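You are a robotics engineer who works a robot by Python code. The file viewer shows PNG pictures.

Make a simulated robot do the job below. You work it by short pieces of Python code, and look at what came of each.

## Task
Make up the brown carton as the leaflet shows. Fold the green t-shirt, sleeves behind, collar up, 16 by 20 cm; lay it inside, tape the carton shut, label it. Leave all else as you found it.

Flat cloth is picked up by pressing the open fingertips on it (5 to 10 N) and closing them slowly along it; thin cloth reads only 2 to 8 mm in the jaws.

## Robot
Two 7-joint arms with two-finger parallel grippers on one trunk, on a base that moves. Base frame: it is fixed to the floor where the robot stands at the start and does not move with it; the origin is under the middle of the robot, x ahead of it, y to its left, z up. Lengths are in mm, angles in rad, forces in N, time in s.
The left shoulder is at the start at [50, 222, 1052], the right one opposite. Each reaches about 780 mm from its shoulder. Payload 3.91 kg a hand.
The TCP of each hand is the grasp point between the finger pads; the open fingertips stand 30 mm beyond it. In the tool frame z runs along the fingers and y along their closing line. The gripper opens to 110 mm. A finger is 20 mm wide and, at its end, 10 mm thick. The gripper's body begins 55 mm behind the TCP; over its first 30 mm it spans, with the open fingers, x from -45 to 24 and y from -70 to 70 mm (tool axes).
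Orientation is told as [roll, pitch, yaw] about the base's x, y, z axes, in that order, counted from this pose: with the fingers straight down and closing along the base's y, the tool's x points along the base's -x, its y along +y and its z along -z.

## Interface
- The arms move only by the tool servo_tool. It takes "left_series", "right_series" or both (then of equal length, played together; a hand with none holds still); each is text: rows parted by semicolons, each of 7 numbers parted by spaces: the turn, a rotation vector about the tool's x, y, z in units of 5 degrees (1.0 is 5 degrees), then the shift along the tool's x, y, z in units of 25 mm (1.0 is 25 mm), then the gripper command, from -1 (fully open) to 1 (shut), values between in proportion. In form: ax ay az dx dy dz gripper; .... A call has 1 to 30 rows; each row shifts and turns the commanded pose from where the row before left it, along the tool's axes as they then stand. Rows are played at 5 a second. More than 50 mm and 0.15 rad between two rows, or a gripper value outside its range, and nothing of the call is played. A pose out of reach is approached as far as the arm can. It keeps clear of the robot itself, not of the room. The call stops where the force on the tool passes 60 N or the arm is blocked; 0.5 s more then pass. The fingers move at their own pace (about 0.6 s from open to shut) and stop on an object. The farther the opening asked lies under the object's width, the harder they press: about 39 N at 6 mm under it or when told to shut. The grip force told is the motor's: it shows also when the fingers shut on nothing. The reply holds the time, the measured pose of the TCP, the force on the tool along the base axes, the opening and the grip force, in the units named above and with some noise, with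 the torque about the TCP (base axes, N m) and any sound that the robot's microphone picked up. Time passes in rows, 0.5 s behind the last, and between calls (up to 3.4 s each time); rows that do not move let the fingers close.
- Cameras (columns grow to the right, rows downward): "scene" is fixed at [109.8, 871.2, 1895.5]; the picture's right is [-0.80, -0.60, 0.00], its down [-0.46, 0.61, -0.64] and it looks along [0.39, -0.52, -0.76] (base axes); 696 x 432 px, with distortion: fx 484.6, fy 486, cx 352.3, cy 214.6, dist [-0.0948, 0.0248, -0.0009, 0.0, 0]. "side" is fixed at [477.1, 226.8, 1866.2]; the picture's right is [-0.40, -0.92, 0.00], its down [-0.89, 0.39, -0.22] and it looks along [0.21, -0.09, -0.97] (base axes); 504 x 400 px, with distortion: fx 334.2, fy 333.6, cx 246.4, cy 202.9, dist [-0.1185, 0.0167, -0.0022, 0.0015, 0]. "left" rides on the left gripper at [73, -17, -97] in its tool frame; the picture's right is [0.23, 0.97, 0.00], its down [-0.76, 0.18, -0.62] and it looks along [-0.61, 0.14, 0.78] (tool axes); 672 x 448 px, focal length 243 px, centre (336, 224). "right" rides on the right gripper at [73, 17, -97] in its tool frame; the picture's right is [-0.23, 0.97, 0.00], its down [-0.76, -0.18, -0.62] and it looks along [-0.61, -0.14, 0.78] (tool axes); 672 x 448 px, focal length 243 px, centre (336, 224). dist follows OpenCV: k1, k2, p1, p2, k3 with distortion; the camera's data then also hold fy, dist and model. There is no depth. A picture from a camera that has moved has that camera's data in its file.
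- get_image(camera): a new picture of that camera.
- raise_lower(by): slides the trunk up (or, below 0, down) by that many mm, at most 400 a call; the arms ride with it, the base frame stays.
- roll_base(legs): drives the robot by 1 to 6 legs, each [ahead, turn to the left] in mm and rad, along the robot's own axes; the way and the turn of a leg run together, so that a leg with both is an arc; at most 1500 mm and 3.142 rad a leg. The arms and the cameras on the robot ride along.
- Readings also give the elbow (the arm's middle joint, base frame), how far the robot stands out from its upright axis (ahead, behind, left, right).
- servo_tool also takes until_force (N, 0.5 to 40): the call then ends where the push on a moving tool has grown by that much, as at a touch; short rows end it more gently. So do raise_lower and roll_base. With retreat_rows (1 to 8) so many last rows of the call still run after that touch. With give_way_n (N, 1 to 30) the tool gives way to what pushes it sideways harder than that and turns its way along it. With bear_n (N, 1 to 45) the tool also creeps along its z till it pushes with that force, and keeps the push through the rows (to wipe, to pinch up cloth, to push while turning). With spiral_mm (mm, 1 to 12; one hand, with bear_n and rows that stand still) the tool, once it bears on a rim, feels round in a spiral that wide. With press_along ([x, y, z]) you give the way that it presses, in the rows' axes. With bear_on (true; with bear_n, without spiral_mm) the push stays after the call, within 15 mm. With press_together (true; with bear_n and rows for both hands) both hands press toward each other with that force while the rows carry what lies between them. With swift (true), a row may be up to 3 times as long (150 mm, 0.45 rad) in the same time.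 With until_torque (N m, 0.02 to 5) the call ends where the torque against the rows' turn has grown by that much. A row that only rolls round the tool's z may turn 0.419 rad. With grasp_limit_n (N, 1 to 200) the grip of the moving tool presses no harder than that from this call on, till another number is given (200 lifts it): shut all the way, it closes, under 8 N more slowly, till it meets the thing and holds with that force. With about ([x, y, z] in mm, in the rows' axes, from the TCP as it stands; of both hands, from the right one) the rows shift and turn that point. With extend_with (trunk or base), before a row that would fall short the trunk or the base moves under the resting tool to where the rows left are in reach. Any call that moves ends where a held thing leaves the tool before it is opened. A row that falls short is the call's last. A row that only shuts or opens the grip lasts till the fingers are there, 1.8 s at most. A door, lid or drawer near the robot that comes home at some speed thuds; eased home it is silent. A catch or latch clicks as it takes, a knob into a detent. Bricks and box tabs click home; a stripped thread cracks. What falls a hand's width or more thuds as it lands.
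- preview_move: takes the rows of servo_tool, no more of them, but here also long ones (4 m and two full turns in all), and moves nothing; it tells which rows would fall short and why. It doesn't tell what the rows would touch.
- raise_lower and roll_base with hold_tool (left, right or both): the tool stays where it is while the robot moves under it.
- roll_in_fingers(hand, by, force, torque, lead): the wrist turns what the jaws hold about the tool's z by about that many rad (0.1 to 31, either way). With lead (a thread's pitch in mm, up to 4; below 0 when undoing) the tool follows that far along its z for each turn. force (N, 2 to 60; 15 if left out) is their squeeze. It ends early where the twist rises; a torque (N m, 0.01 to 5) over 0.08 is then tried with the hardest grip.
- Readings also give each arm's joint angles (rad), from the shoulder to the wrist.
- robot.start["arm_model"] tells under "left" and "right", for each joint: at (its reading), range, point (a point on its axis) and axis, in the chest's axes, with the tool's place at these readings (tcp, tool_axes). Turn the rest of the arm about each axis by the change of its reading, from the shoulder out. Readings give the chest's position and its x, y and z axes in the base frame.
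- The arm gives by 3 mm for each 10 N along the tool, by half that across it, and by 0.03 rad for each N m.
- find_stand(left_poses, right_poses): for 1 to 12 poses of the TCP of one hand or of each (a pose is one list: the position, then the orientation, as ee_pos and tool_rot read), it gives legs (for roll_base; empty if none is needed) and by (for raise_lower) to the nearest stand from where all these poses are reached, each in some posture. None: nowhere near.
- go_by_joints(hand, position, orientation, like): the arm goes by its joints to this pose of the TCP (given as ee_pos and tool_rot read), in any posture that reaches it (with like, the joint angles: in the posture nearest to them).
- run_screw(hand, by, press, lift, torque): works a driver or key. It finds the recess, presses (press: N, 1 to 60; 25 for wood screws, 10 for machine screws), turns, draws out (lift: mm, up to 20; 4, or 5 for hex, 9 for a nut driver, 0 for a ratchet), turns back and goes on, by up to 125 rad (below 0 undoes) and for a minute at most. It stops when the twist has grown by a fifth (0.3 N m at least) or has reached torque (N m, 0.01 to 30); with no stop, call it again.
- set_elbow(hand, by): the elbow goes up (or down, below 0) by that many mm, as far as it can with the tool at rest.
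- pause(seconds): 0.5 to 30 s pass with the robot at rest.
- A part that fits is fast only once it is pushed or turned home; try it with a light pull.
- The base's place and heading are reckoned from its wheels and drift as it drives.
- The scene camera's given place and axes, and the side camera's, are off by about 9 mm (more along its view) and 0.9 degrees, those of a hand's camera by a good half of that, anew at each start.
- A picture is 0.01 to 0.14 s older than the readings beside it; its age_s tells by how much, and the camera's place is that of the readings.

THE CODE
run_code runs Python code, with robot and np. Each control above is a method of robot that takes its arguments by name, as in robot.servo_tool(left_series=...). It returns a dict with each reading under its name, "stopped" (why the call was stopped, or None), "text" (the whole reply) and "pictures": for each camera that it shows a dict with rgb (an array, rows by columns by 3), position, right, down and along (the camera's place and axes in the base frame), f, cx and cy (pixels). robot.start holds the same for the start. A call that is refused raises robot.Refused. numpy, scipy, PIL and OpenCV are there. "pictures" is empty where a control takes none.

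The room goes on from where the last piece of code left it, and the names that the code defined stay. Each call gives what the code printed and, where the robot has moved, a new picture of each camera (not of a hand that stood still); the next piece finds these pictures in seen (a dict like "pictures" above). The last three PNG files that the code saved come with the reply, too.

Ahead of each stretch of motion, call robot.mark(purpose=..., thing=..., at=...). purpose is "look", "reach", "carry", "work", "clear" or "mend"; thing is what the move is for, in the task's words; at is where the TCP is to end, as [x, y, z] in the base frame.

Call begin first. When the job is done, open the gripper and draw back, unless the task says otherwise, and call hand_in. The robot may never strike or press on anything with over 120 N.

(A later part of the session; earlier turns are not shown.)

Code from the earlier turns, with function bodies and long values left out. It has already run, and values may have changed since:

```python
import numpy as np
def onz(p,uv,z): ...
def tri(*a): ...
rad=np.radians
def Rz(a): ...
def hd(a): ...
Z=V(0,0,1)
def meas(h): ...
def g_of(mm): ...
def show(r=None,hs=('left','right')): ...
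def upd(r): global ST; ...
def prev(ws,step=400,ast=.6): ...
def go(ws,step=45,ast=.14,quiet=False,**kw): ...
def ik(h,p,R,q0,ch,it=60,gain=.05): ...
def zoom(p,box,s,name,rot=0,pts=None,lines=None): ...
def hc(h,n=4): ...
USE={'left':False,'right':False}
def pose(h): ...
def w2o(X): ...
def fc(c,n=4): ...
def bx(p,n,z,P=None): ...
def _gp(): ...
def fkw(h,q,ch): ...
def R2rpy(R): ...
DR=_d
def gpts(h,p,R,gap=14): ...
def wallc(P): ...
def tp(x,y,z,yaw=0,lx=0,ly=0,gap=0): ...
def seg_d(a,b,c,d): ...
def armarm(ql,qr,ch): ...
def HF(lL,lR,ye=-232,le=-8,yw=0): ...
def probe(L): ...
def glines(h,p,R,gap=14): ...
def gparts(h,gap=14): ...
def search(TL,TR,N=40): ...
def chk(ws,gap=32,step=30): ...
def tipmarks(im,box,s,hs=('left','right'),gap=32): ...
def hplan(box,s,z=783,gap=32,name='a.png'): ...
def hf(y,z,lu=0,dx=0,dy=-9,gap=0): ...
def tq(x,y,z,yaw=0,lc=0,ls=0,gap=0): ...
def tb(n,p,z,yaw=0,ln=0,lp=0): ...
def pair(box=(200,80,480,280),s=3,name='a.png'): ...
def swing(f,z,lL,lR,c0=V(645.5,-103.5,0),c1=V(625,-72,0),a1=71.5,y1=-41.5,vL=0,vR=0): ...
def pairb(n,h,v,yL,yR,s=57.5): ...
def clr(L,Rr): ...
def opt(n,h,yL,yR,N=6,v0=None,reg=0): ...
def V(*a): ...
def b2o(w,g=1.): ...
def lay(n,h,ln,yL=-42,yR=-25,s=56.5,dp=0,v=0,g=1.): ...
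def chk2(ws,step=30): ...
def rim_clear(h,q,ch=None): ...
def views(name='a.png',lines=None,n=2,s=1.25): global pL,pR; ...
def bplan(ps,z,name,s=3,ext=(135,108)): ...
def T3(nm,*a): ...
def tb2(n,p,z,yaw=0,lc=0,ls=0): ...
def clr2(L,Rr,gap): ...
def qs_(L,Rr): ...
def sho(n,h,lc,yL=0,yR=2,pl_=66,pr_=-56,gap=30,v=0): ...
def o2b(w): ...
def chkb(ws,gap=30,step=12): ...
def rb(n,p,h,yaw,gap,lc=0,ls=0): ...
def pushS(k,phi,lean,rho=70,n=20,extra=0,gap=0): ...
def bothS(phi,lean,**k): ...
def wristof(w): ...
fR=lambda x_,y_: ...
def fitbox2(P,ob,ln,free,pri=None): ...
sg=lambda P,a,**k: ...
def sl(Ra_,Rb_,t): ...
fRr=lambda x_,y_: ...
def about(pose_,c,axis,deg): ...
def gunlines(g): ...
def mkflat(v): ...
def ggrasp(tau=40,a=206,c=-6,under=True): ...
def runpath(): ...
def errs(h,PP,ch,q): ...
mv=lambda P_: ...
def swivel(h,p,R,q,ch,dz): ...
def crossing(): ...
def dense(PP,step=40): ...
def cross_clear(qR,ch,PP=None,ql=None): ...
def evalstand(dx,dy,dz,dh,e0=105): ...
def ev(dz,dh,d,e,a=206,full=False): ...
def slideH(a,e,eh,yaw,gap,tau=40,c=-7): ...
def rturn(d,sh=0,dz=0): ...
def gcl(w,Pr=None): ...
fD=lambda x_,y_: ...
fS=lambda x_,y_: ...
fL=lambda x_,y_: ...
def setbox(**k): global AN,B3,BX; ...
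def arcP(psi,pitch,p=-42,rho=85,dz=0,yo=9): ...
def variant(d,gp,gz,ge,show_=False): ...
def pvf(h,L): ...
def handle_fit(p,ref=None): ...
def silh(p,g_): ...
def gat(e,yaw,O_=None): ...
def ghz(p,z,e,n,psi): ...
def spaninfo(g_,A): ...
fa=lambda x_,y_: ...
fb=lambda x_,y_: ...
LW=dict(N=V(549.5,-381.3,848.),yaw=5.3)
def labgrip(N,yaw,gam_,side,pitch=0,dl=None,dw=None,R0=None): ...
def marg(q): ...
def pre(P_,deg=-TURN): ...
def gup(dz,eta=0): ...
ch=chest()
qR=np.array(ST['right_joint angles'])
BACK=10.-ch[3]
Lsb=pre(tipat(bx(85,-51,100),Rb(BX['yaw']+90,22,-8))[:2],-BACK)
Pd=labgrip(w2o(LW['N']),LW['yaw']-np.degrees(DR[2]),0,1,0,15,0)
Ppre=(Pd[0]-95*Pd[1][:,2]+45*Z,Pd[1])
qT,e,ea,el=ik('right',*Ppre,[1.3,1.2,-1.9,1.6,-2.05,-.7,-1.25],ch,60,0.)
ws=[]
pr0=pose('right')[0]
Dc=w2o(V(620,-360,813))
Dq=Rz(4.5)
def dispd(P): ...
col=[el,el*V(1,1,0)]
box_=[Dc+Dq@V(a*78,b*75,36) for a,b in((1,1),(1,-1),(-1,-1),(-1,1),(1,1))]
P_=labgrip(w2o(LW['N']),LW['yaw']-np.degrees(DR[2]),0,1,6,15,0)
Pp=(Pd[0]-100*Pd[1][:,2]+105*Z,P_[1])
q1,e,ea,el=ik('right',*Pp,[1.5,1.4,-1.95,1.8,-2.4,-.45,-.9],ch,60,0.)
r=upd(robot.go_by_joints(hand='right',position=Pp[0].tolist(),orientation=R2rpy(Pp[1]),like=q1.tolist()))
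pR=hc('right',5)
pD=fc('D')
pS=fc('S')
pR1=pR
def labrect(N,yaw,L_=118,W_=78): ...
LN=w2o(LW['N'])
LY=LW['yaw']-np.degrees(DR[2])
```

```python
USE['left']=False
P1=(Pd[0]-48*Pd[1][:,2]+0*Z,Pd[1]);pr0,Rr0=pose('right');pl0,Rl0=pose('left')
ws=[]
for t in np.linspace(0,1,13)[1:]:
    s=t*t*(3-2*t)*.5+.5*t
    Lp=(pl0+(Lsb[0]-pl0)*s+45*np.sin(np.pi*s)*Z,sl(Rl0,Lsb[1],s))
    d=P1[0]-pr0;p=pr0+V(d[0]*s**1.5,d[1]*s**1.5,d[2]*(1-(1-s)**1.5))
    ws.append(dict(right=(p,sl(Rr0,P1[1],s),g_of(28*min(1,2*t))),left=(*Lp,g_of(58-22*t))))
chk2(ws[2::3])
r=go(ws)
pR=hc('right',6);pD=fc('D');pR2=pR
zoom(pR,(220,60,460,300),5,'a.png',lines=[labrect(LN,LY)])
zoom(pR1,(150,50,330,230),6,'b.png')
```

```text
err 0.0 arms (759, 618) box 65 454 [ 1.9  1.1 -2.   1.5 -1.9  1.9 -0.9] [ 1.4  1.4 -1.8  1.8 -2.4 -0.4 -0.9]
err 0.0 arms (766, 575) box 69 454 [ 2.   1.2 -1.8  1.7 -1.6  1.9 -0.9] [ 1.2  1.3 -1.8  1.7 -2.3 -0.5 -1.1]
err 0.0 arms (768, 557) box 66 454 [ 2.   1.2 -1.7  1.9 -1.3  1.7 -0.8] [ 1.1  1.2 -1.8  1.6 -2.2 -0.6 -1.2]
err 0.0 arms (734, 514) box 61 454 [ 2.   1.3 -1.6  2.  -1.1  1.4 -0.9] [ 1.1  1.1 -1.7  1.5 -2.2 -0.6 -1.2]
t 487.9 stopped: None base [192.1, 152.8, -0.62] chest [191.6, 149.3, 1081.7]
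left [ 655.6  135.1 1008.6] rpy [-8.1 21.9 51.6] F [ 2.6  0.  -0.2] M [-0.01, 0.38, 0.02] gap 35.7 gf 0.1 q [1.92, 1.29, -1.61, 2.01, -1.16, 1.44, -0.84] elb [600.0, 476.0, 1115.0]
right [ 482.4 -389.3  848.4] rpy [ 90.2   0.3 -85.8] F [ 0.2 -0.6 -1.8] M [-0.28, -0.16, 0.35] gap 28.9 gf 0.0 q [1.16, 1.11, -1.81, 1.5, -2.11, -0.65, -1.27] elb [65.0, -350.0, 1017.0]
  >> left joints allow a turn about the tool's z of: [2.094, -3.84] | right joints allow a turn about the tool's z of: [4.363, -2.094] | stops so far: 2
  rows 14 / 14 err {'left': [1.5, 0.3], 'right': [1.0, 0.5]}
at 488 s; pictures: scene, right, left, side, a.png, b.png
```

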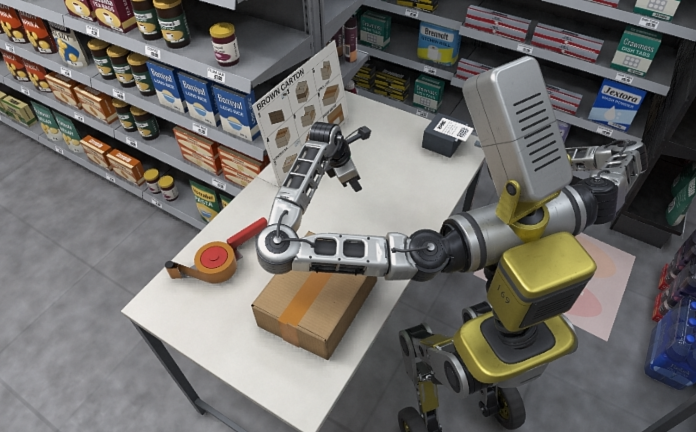

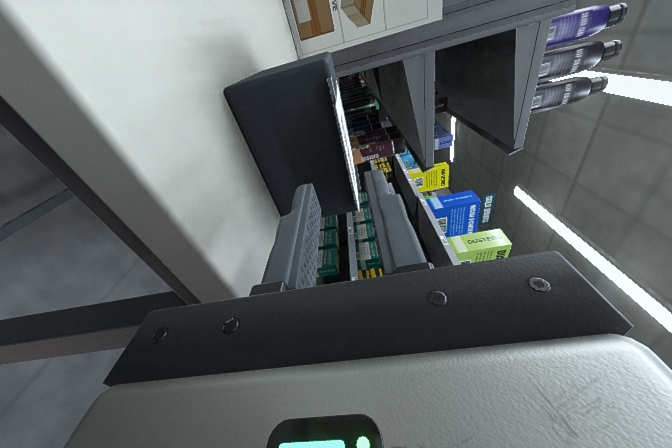

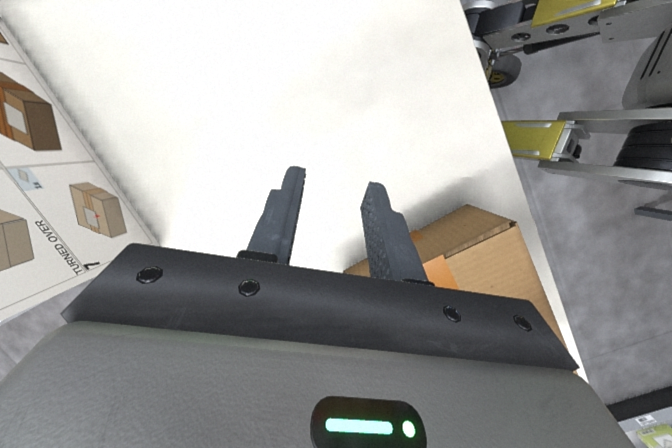

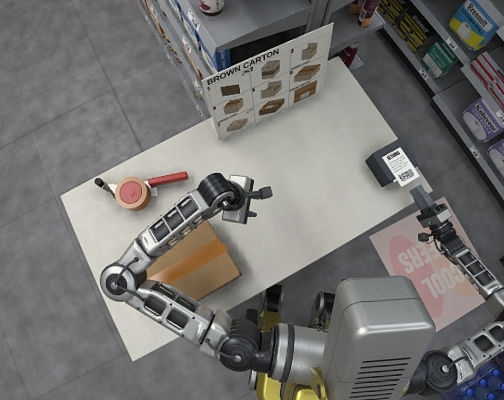

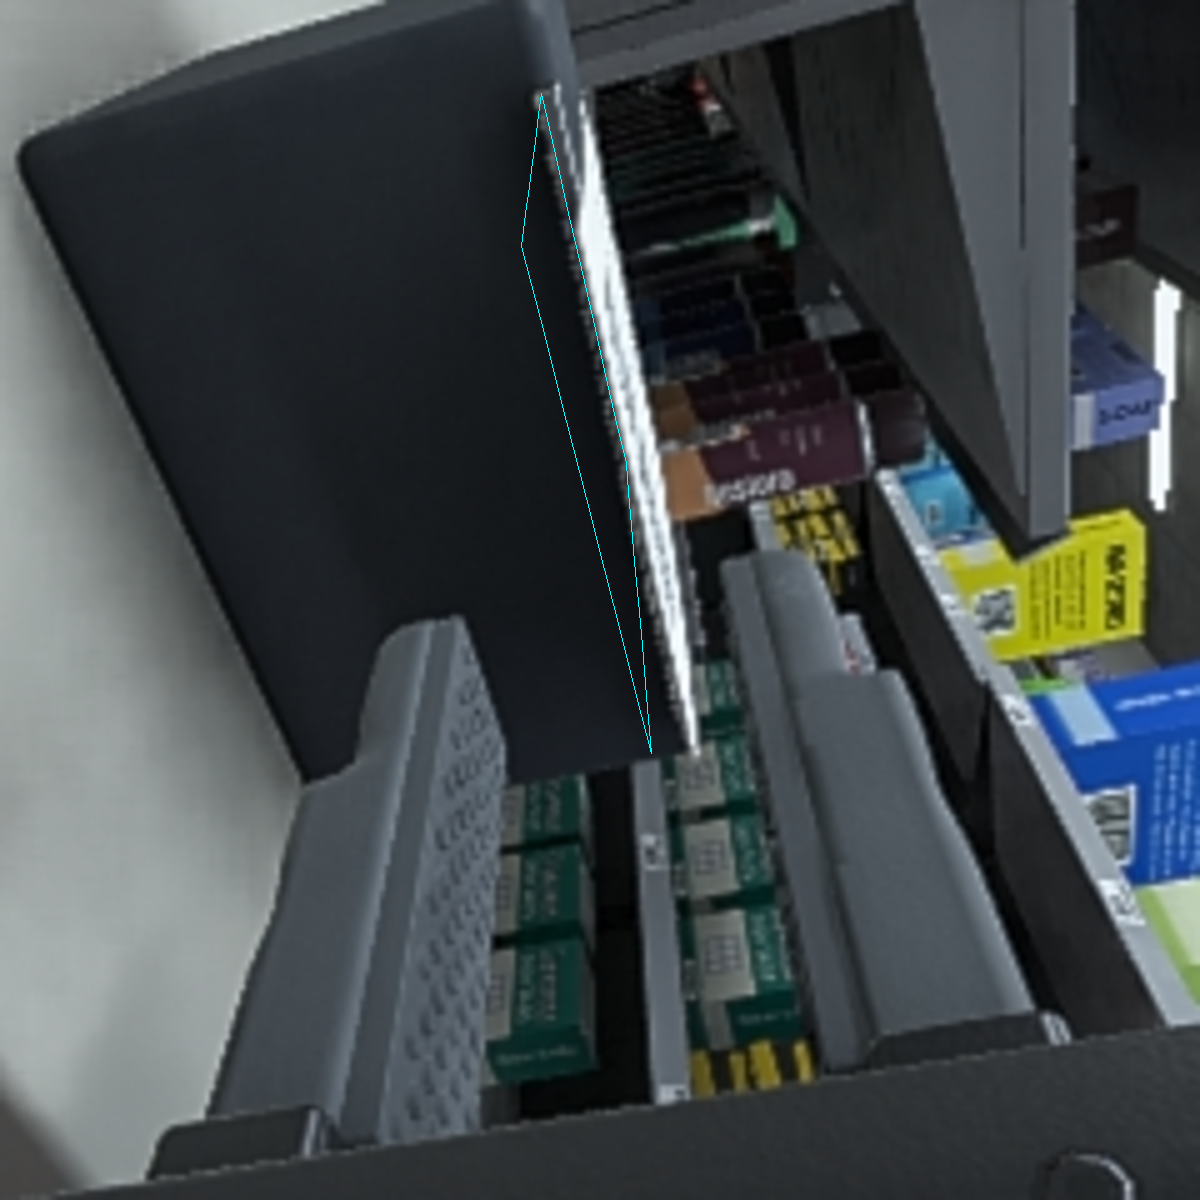

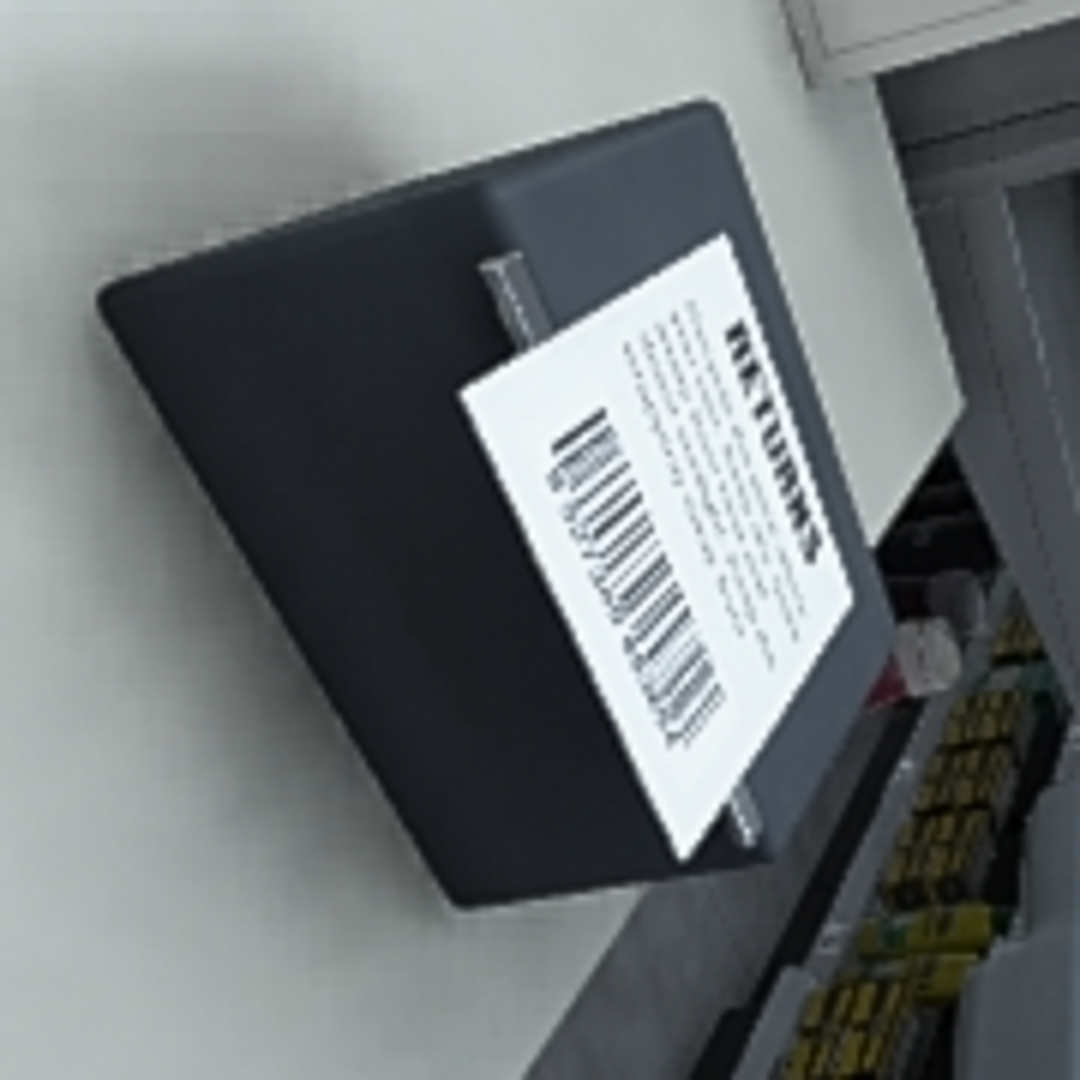

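```python
f1=lambda x_,y_:(150+x_/6-.5,50+y_/6-.5);f2=lambda x_,y_:(220+x_/5-.5,60+y_/5-.5)
LB={}
for k,a_,b_ in(('NL',(459,393),(579,228)),('NR',(682,862),(696,755)),('FL',(724,232),(585,90)),('barL',(480,265),(536,96)),('footL',(97,298),(17,155)),('footR',(455,908),(305,783))):
    X,e=tri((pR1,f1(*a_)),(pR2,f2(*b_)));LB[k]=X;print(k,X.round(1),e)
zL=(LB['NL'][2]+LB['NR'][2])/2
C4=[onz(pR1,f1(*a_),zL) for a_ in((459,393),(682,862),(853,600),(724,232))];print(np.round(C4,1))
print('width',np.linalg.norm(C4[0]-C4[1]),np.linalg.norm(C4[2]-C4[3]),'length',np.linalg.norm(C4[0]-C4[3]),np.linalg.norm(C4[1]-C4[2]))
LN=(C4[0]+C4[1])/2;d=(C4[2]+C4[3])/2-LN;LY=np.degrees(np.arctan2(d[1],d[0]));print(LN,LY)
for k in('barL','footL','footR'): print(k,((LB[k]-LN)@np.c_[hd(LY),hd(LY+90),Z]).round(1))
zoom(pR2,(300,60,380,230),7,'a.png',lines=[labrect(LN,LY,116,77)])
```

```text
NL [ 531.2 -344.8  855.8] [0.3, 0.3]
NR [ 537.  -420.4  855.2] [0.8, 0.8]
FL [ 643.2 -337.9  857. ] [0.1, 0.1]
barL [ 555.2 -332.   853. ] [0.2, 0.2]
footL [ 564.9 -322.8  782.8] [0.0, 0.0]
footR [ 583.  -440.1  774.9] [3.5, 3.5]
[[ 531.5 -345.2  855.5]
 [ 535.8 -420.7  855.5]
 [ 651.3 -414.5  855.5]
 [ 647.  -338.1  855.5]]
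width 75.65714931432422 76.44438517298651 length 115.707297053796 115.67733265780925
[ 533.7 -383.   855.5] 3.3022386966569583
barL [24.5 49.7 -2.5]
footL [ 34.7  58.3 -72.8]
footR [ 45.9 -59.9 -80.6]
at 488 s; pictures: a.png
```

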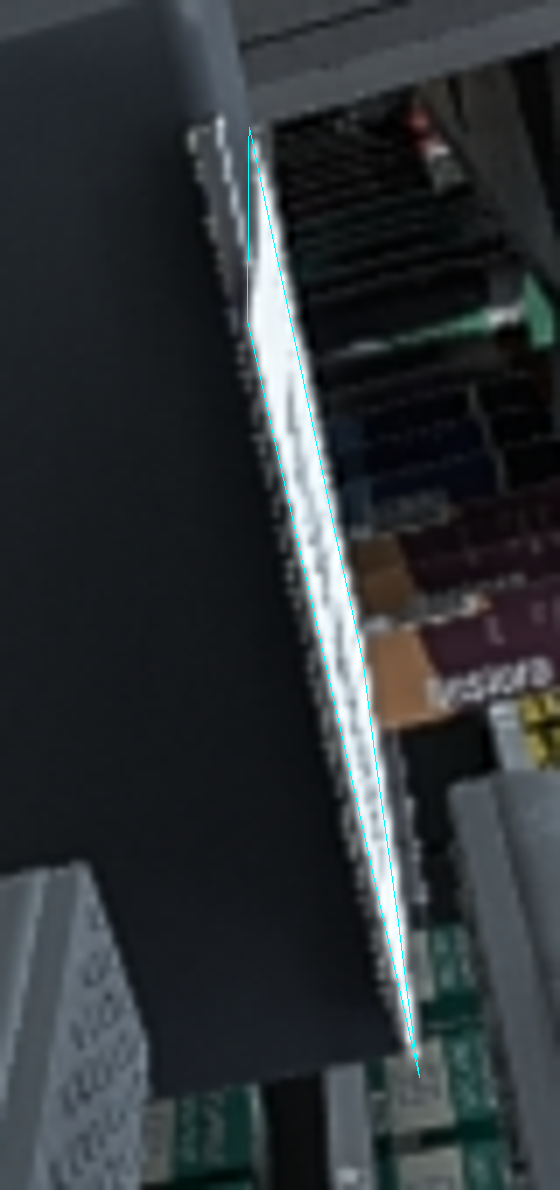

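```python
LY=3.7;Pd=labgrip(LN+V(.5,0,0),LY,0,1,0,16,0)
USE['right']=True
robot.mark(purpose='reach',thing='label',at=Pd[0].round().tolist())
r=go([dict(right=(Pd[0]-22*Pd[1][:,2],Pd[1],g_of(26)),step=9),dict(right=(*Pd,g_of(18)),step=8),dict(right=(*Pd,g_of(6)),n=2),dict(right=(*Pd,1.),n=2),dict(right=(*Pd,1.),n=1)])
pR=hc('right',6);pD=fc('D');pS=fc('S')
zoom(pR,(240,0,440,300),4,'a.png');zoom(pD,(350,125,470,245),7,'d.png')
```

```text
t 490.7 stopped: None base [192.1, 152.8, -0.62] chest [191.6, 149.3, 1081.7]
right [ 520.6 -384.1  855.6] rpy [ 90.3   0.1 -86.3] F [ 0.   1.2 -1.4] M [-0.42, -0.08, -0.08] gap 0.0 gf 38.4 q [1.16, 1.02, -1.76, 1.46, -2.06, -0.59, -1.3] elb [92.0, -350.0, 1010.0]
  >> right joints allow a turn about the tool's z of: [4.363, -2.094] | stops so far: 2
  rows 11 / 11 err {'right': [0.5, 0.3]}
at 491 s; pictures: scene, right, side, a.png, d.png
```

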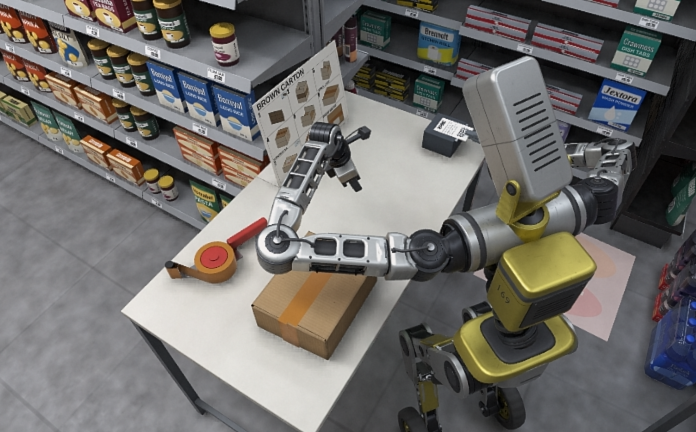

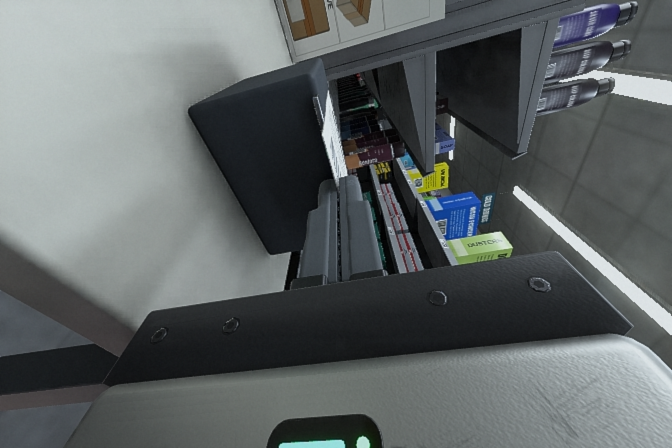

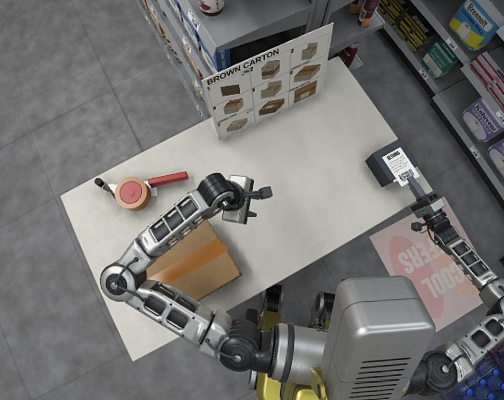

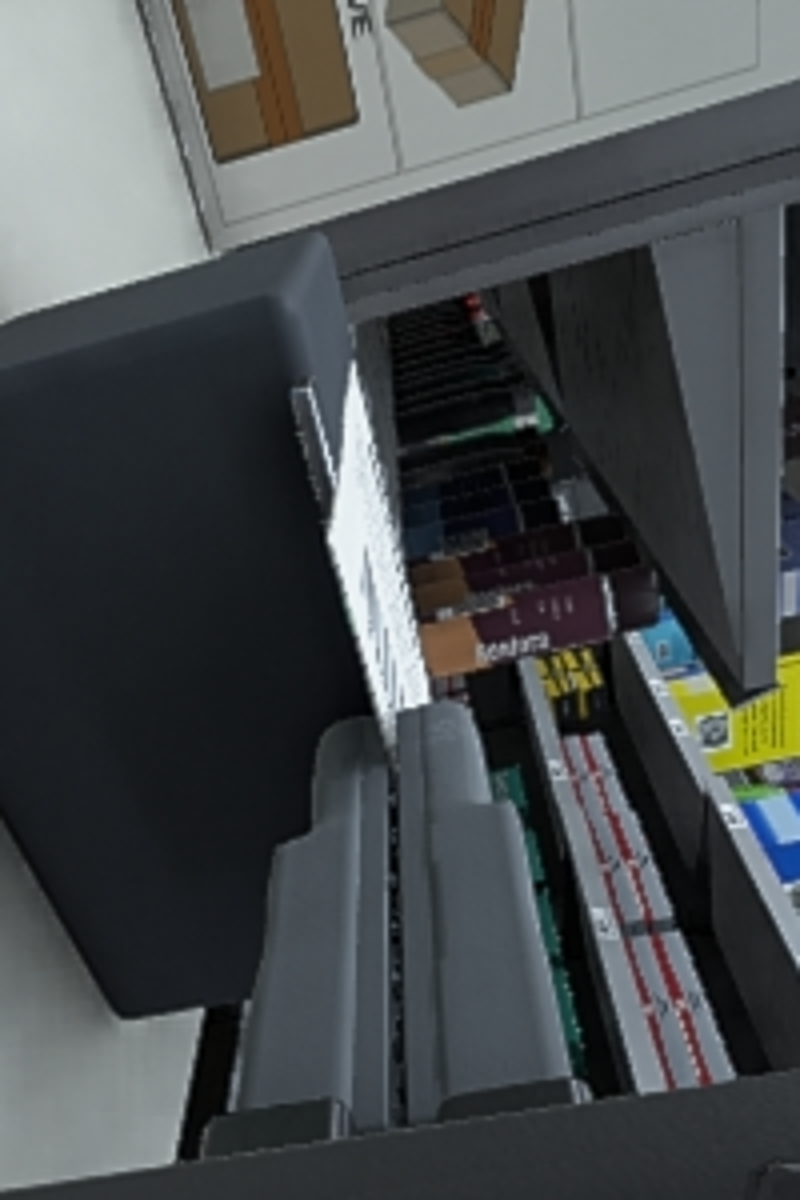

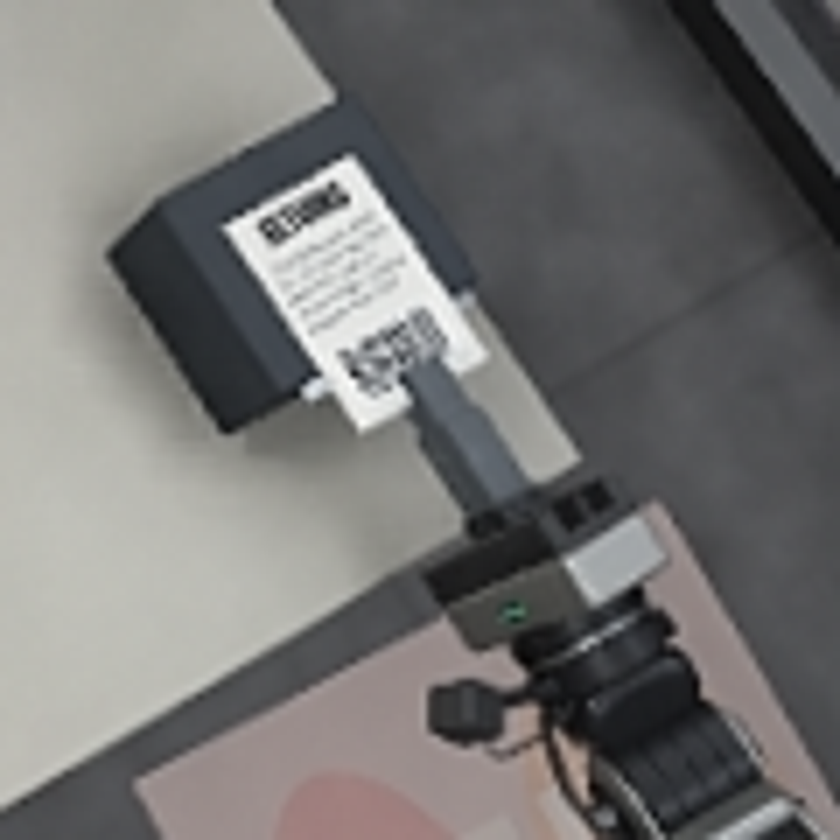

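```python
robot.mark(purpose='work',thing='label (peel it off the dispenser)',at=[520,-384,885])
FE=LN+114*hd(LY);wv=hd(LY+90)
pk=lambda th:(*about(Pd,FE,wv,th),1.)
print(pk(10)[0],pk(10)[1][:,2])
r=go([dict(right=pk(t)) for t in(1.5,3,5,7,9,12)],until_force=10)
pR=hc('right',6);pD=fc('D');pS=fc('S')
zoom(pR,(240,0,440,300),4,'a.png');zoom(pD,(350,125,470,245),7,'d.png');zoom(pS,(410,95,500,175),9,'s.png')
```

```text
[ 522.1 -383.7  877.6] [ 1.   0.1 -0.2]
t 492.4 stopped: None base [192.1, 152.8, -0.62] chest [191.6, 149.3, 1081.7]
right [ 523.4 -383.3  881.9] rpy [ 78.2   0.1 -86.4] F [ 0.7 -1.4 -4.1] M [-0.22, -0.56, 0.19] gap 0.0 gf 38.6 q [1.4, 1.09, -1.87, 1.59, -2.17, -0.28, -1.12] elb [82.0, -357.0, 1049.0]
  >> right joints allow a turn about the tool's z of: [4.363, -2.443] | stops so far: 2
  rows 6 / 6 err {'right': [0.6, 0.3]}
at 492 s; pictures: scene, right, side, a.png, d.png, s.png
```

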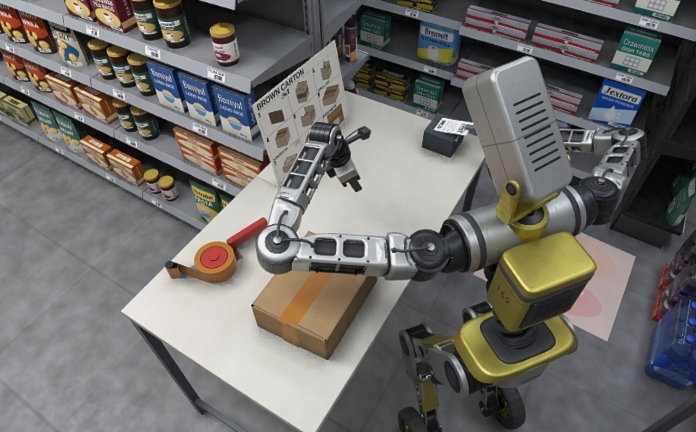

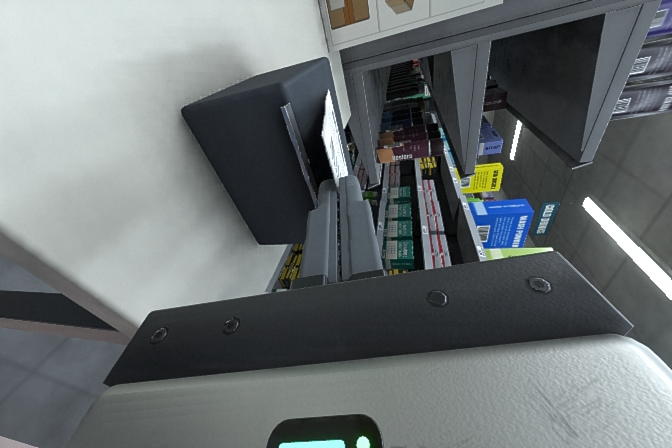

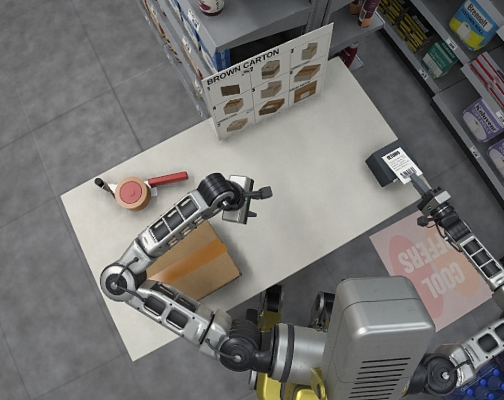

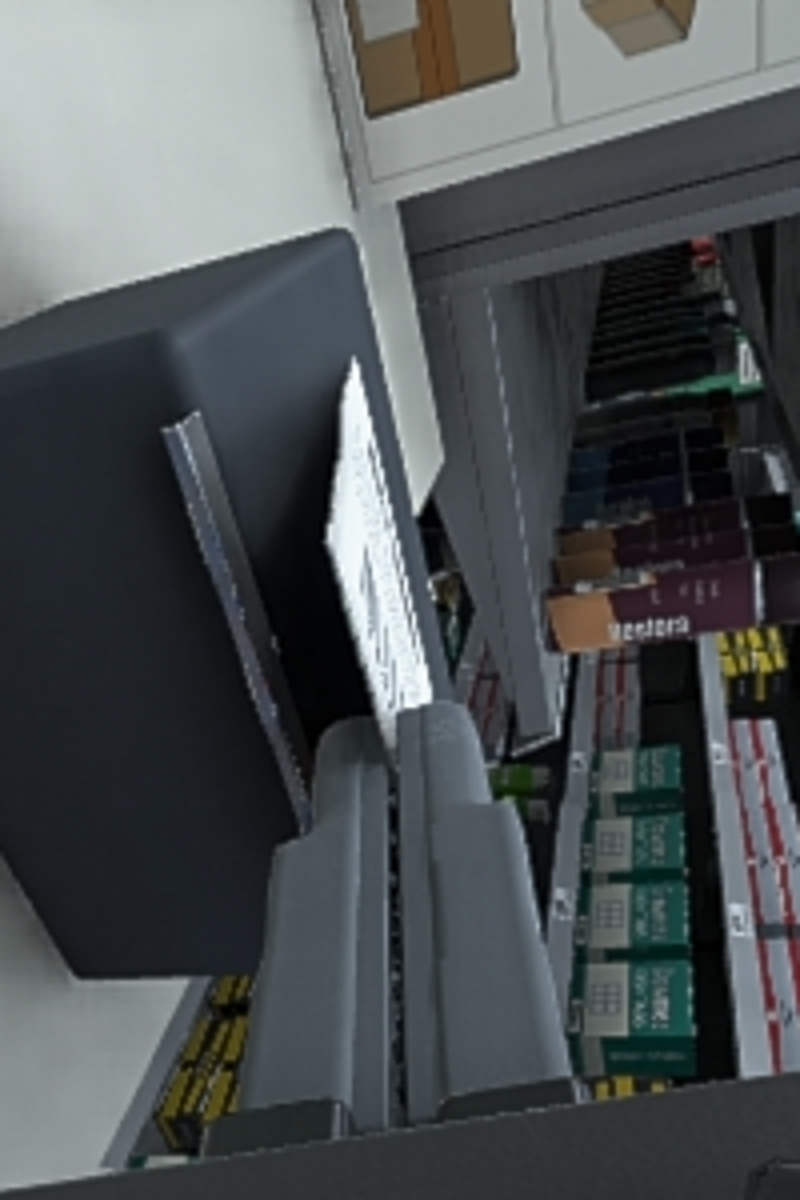

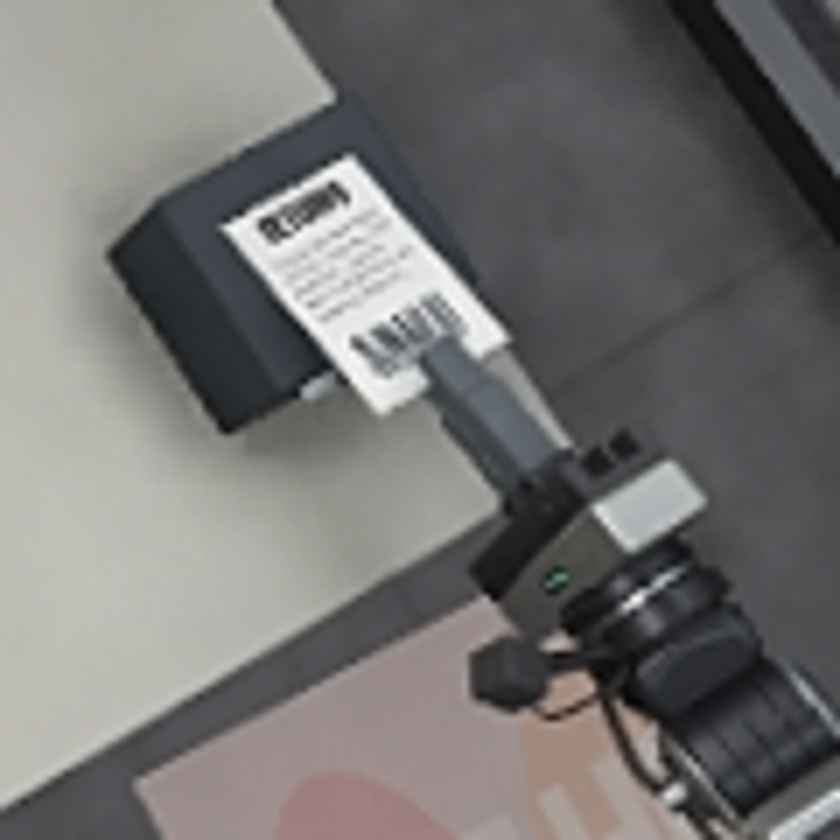

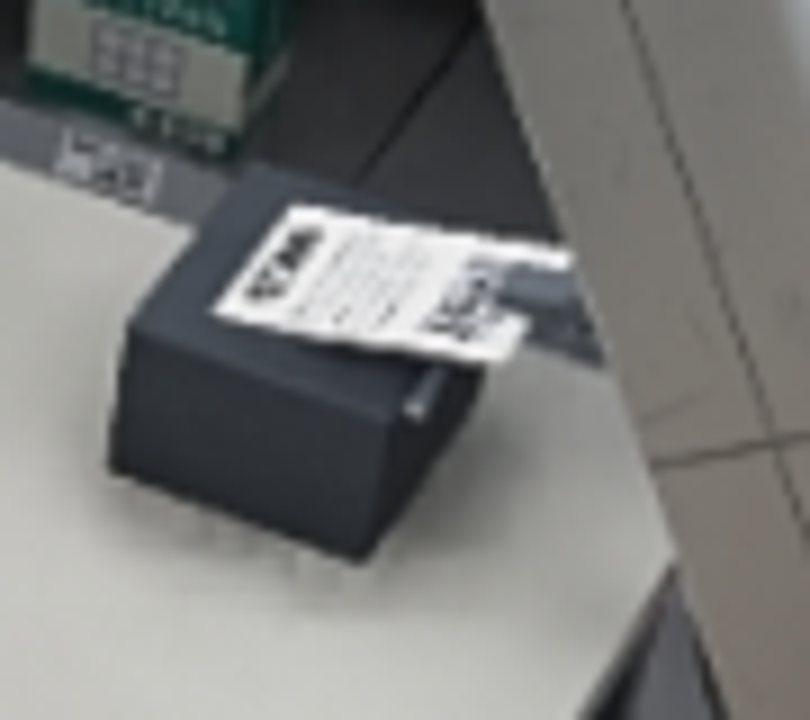

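```python
P2=pk(16);P3=(P2[0]+V(-2,0,14),pk(14)[1],1.)
r=go([dict(right=P2,n=2),dict(right=P3,n=3)],until_force=10)
if not r['stopped']:
    robot.mark(purpose='carry',thing='label',at=bx(-72,-51,25).round().tolist())
    r=go([dict(right=(P3[0]+V(-5,25,45),pk(8)[1],1.),step=18)])
pR=hc('right',6);pD=fc('D');pS=fc('S')
zoom(pR,(160,0,440,300),4,'a.png');zoom(pD,(350,125,470,245),7,'d.png');zoom(pS,(410,75,500,165),9,'s.png')
```

```text
t 493.9 stopped: None base [192.1, 152.8, -0.62] chest [191.7, 149.3, 1081.7]
right [ 524.  -384.   905.1] rpy [ 76.1   0.2 -86.5] F [ 0.3 -0.2 -2.2] M [-0.21, -0.25, 0.08] gap 0.0 gf 38.5 q [1.54, 1.1, -1.97, 1.64, -2.23, -0.22, -0.99] elb [79.0, -358.0, 1069.0]
  >> right joints allow a turn about the tool's z of: [4.189, -2.443] | stops so far: 2
  rows 5 / 5 err {'right': [1.1, 0.3]}
t 494.8 stopped: None base [192.1, 152.8, -0.62] chest [191.6, 149.3, 1081.7]
right [ 518.2 -359.5  950. ] rpy [ 82.1   0.2 -86.6] F [ 0.3  0.4 -2.2] M [-0.3, -0.28, -0.04] gap 0.0 gf 39.0 q [1.38, 1.19, -1.68, 1.79, -2.08, -0.14, -1.21] elb [53.0, -354.0, 1054.0]
  >> right joints allow a turn about the tool's z of: [4.363, -2.443] | stops so far: 2
  rows 3 / 3 err {'right': [1.0, 0.3]}
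at 495 s; pictures: scene, right, side, a.png, d.png, s.png
```

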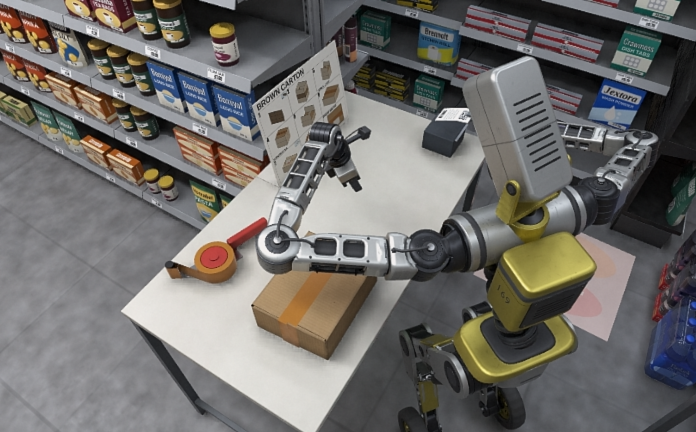

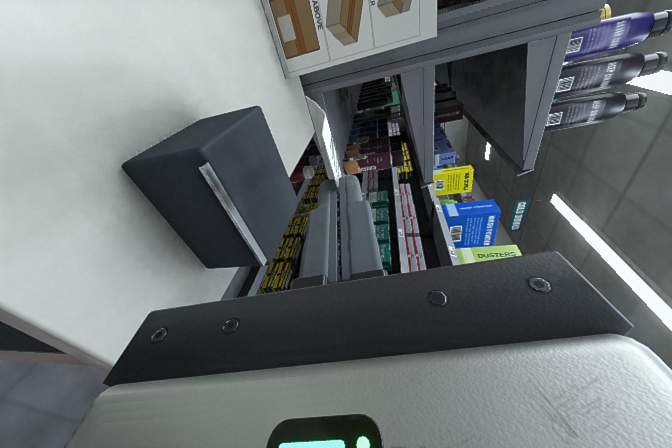

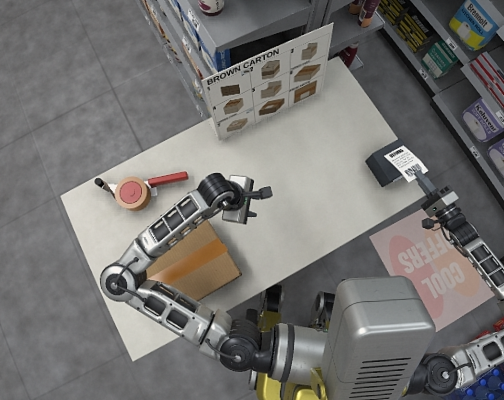

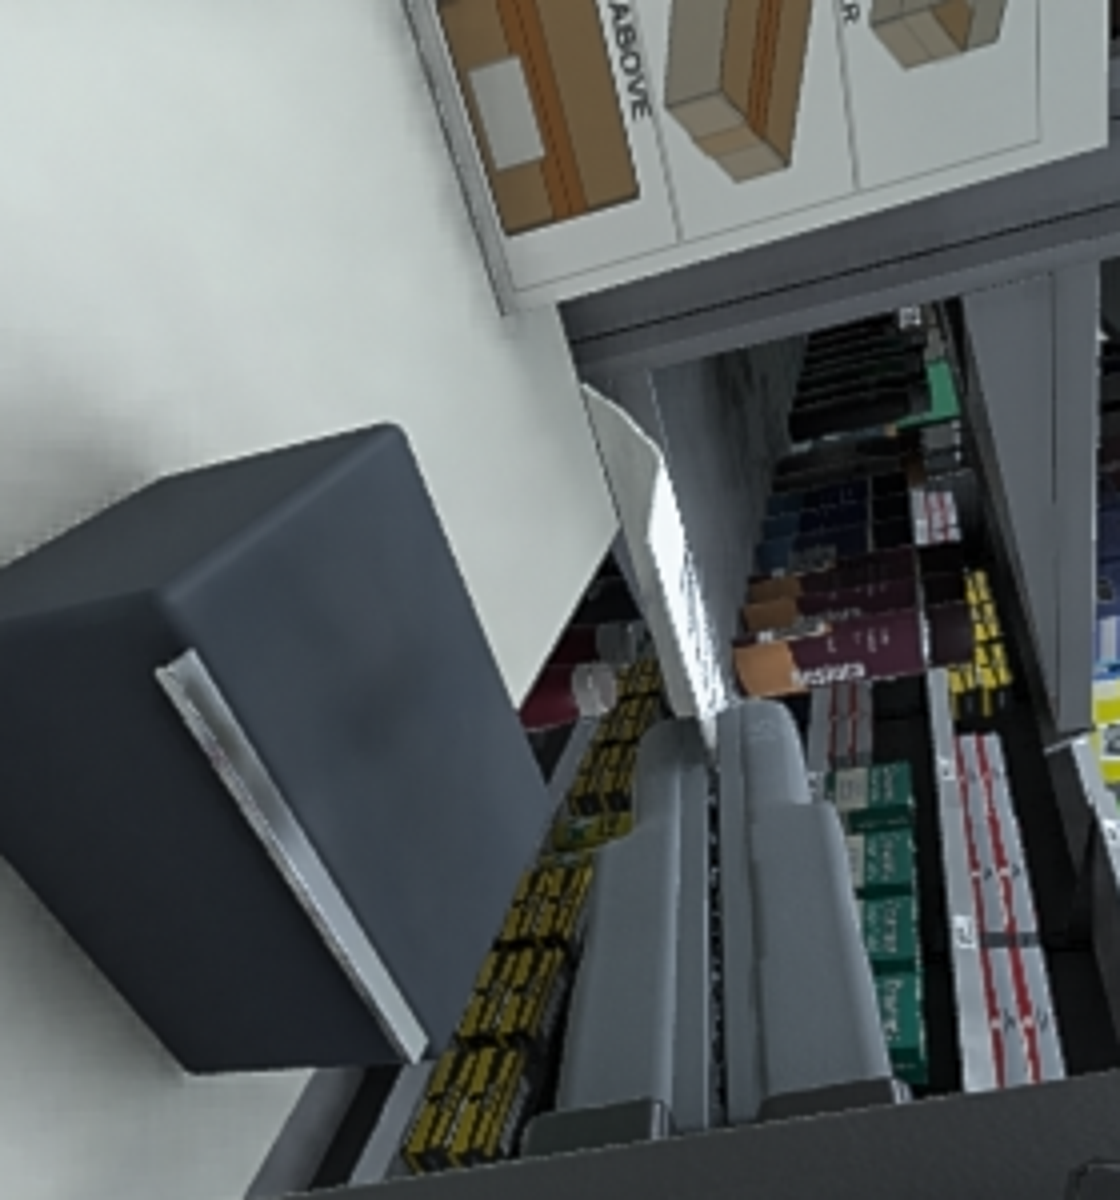

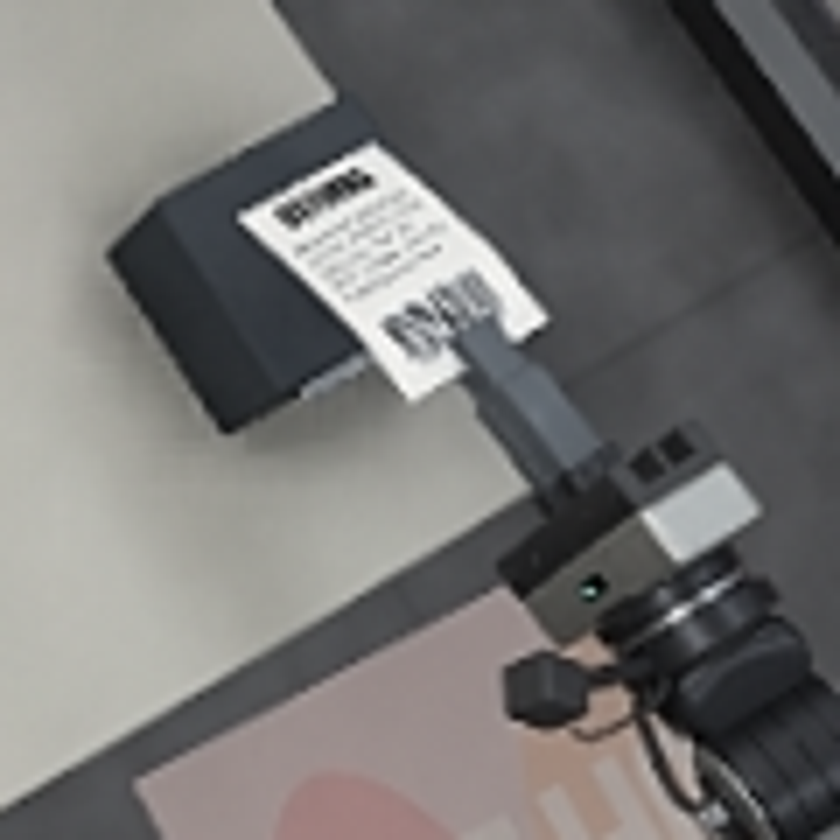

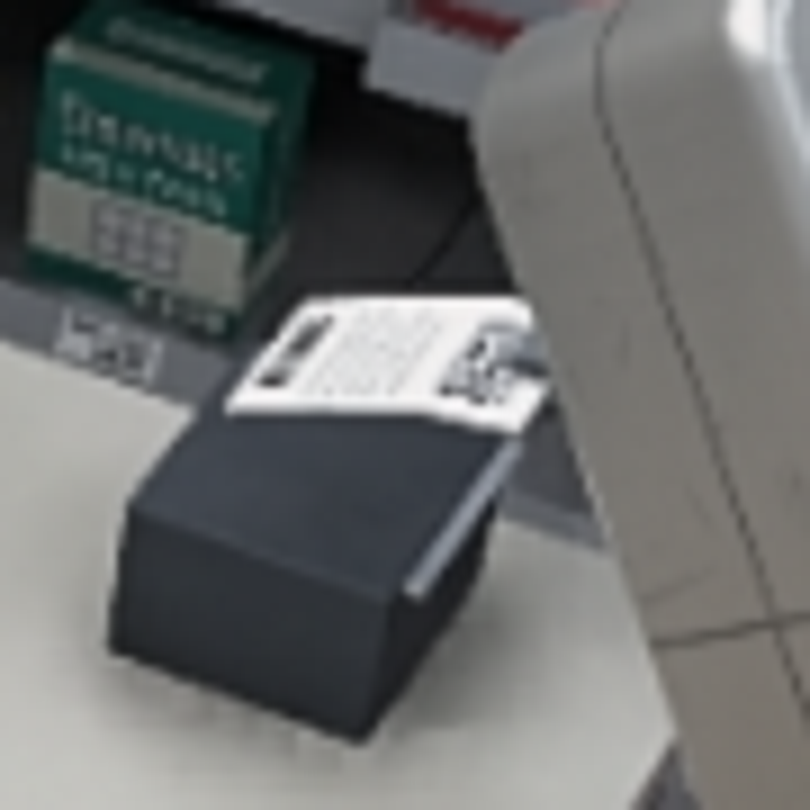

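```python
pR3,pD3,pS3=pR,pD,pS;T3=meas('right')
r=upd(robot.roll_base(legs=[[0,rad(BACK)]]));USE['left']=USE['right']=False;show(r)
pS=fc('S');pD=fc('D');pL=hc('left');pR=hc('right')
top=lambda:[[bx(a*130.5,b*101.5,3.5) for a,b in((1,1),(1,-1),(-1,-1),(-1,1),(1,1))],[bx(-130,0,3.5),bx(130,0,3.5)]]
zoom(pS,(200,80,460,380),3.5,'s.png',lines=top());zoom(pD,(100,130,330,340),5,'d.png',lines=top());zoom(pL,(0,0,672,330),2,'a.png',lines=top())
```

```text
t 497.4 stopped: None base [190.6, 147.0, 0.194] chest [191.7, 149.2, 1081.7]
left [ 522.7  474.  1008.8] rpy [-8.1 21.8 97.8] F [ 1.7  0.3 -0.8] M [-0.28, 0.17, 0.15] gap 35.7 gf 0.1 q [1.92, 1.29, -1.61, 2.02, -1.16, 1.44, -0.84] elb [239.0, 671.0, 1115.0]
right [785.   33.  949.6] rpy [ 82.1   0.2 -40.4] F [ 0.5  0.5 -2.9] M [0.12, -0.46, 0.09] gap 0.0 gf 39.0 q [1.37, 1.19, -1.68, 1.79, -2.08, -0.14, -1.21] elb [459.0, -299.0, 1054.0]
  >> stops so far: 2
at 497 s; pictures: scene, right, left, side, s.png, d.png, a.png
```

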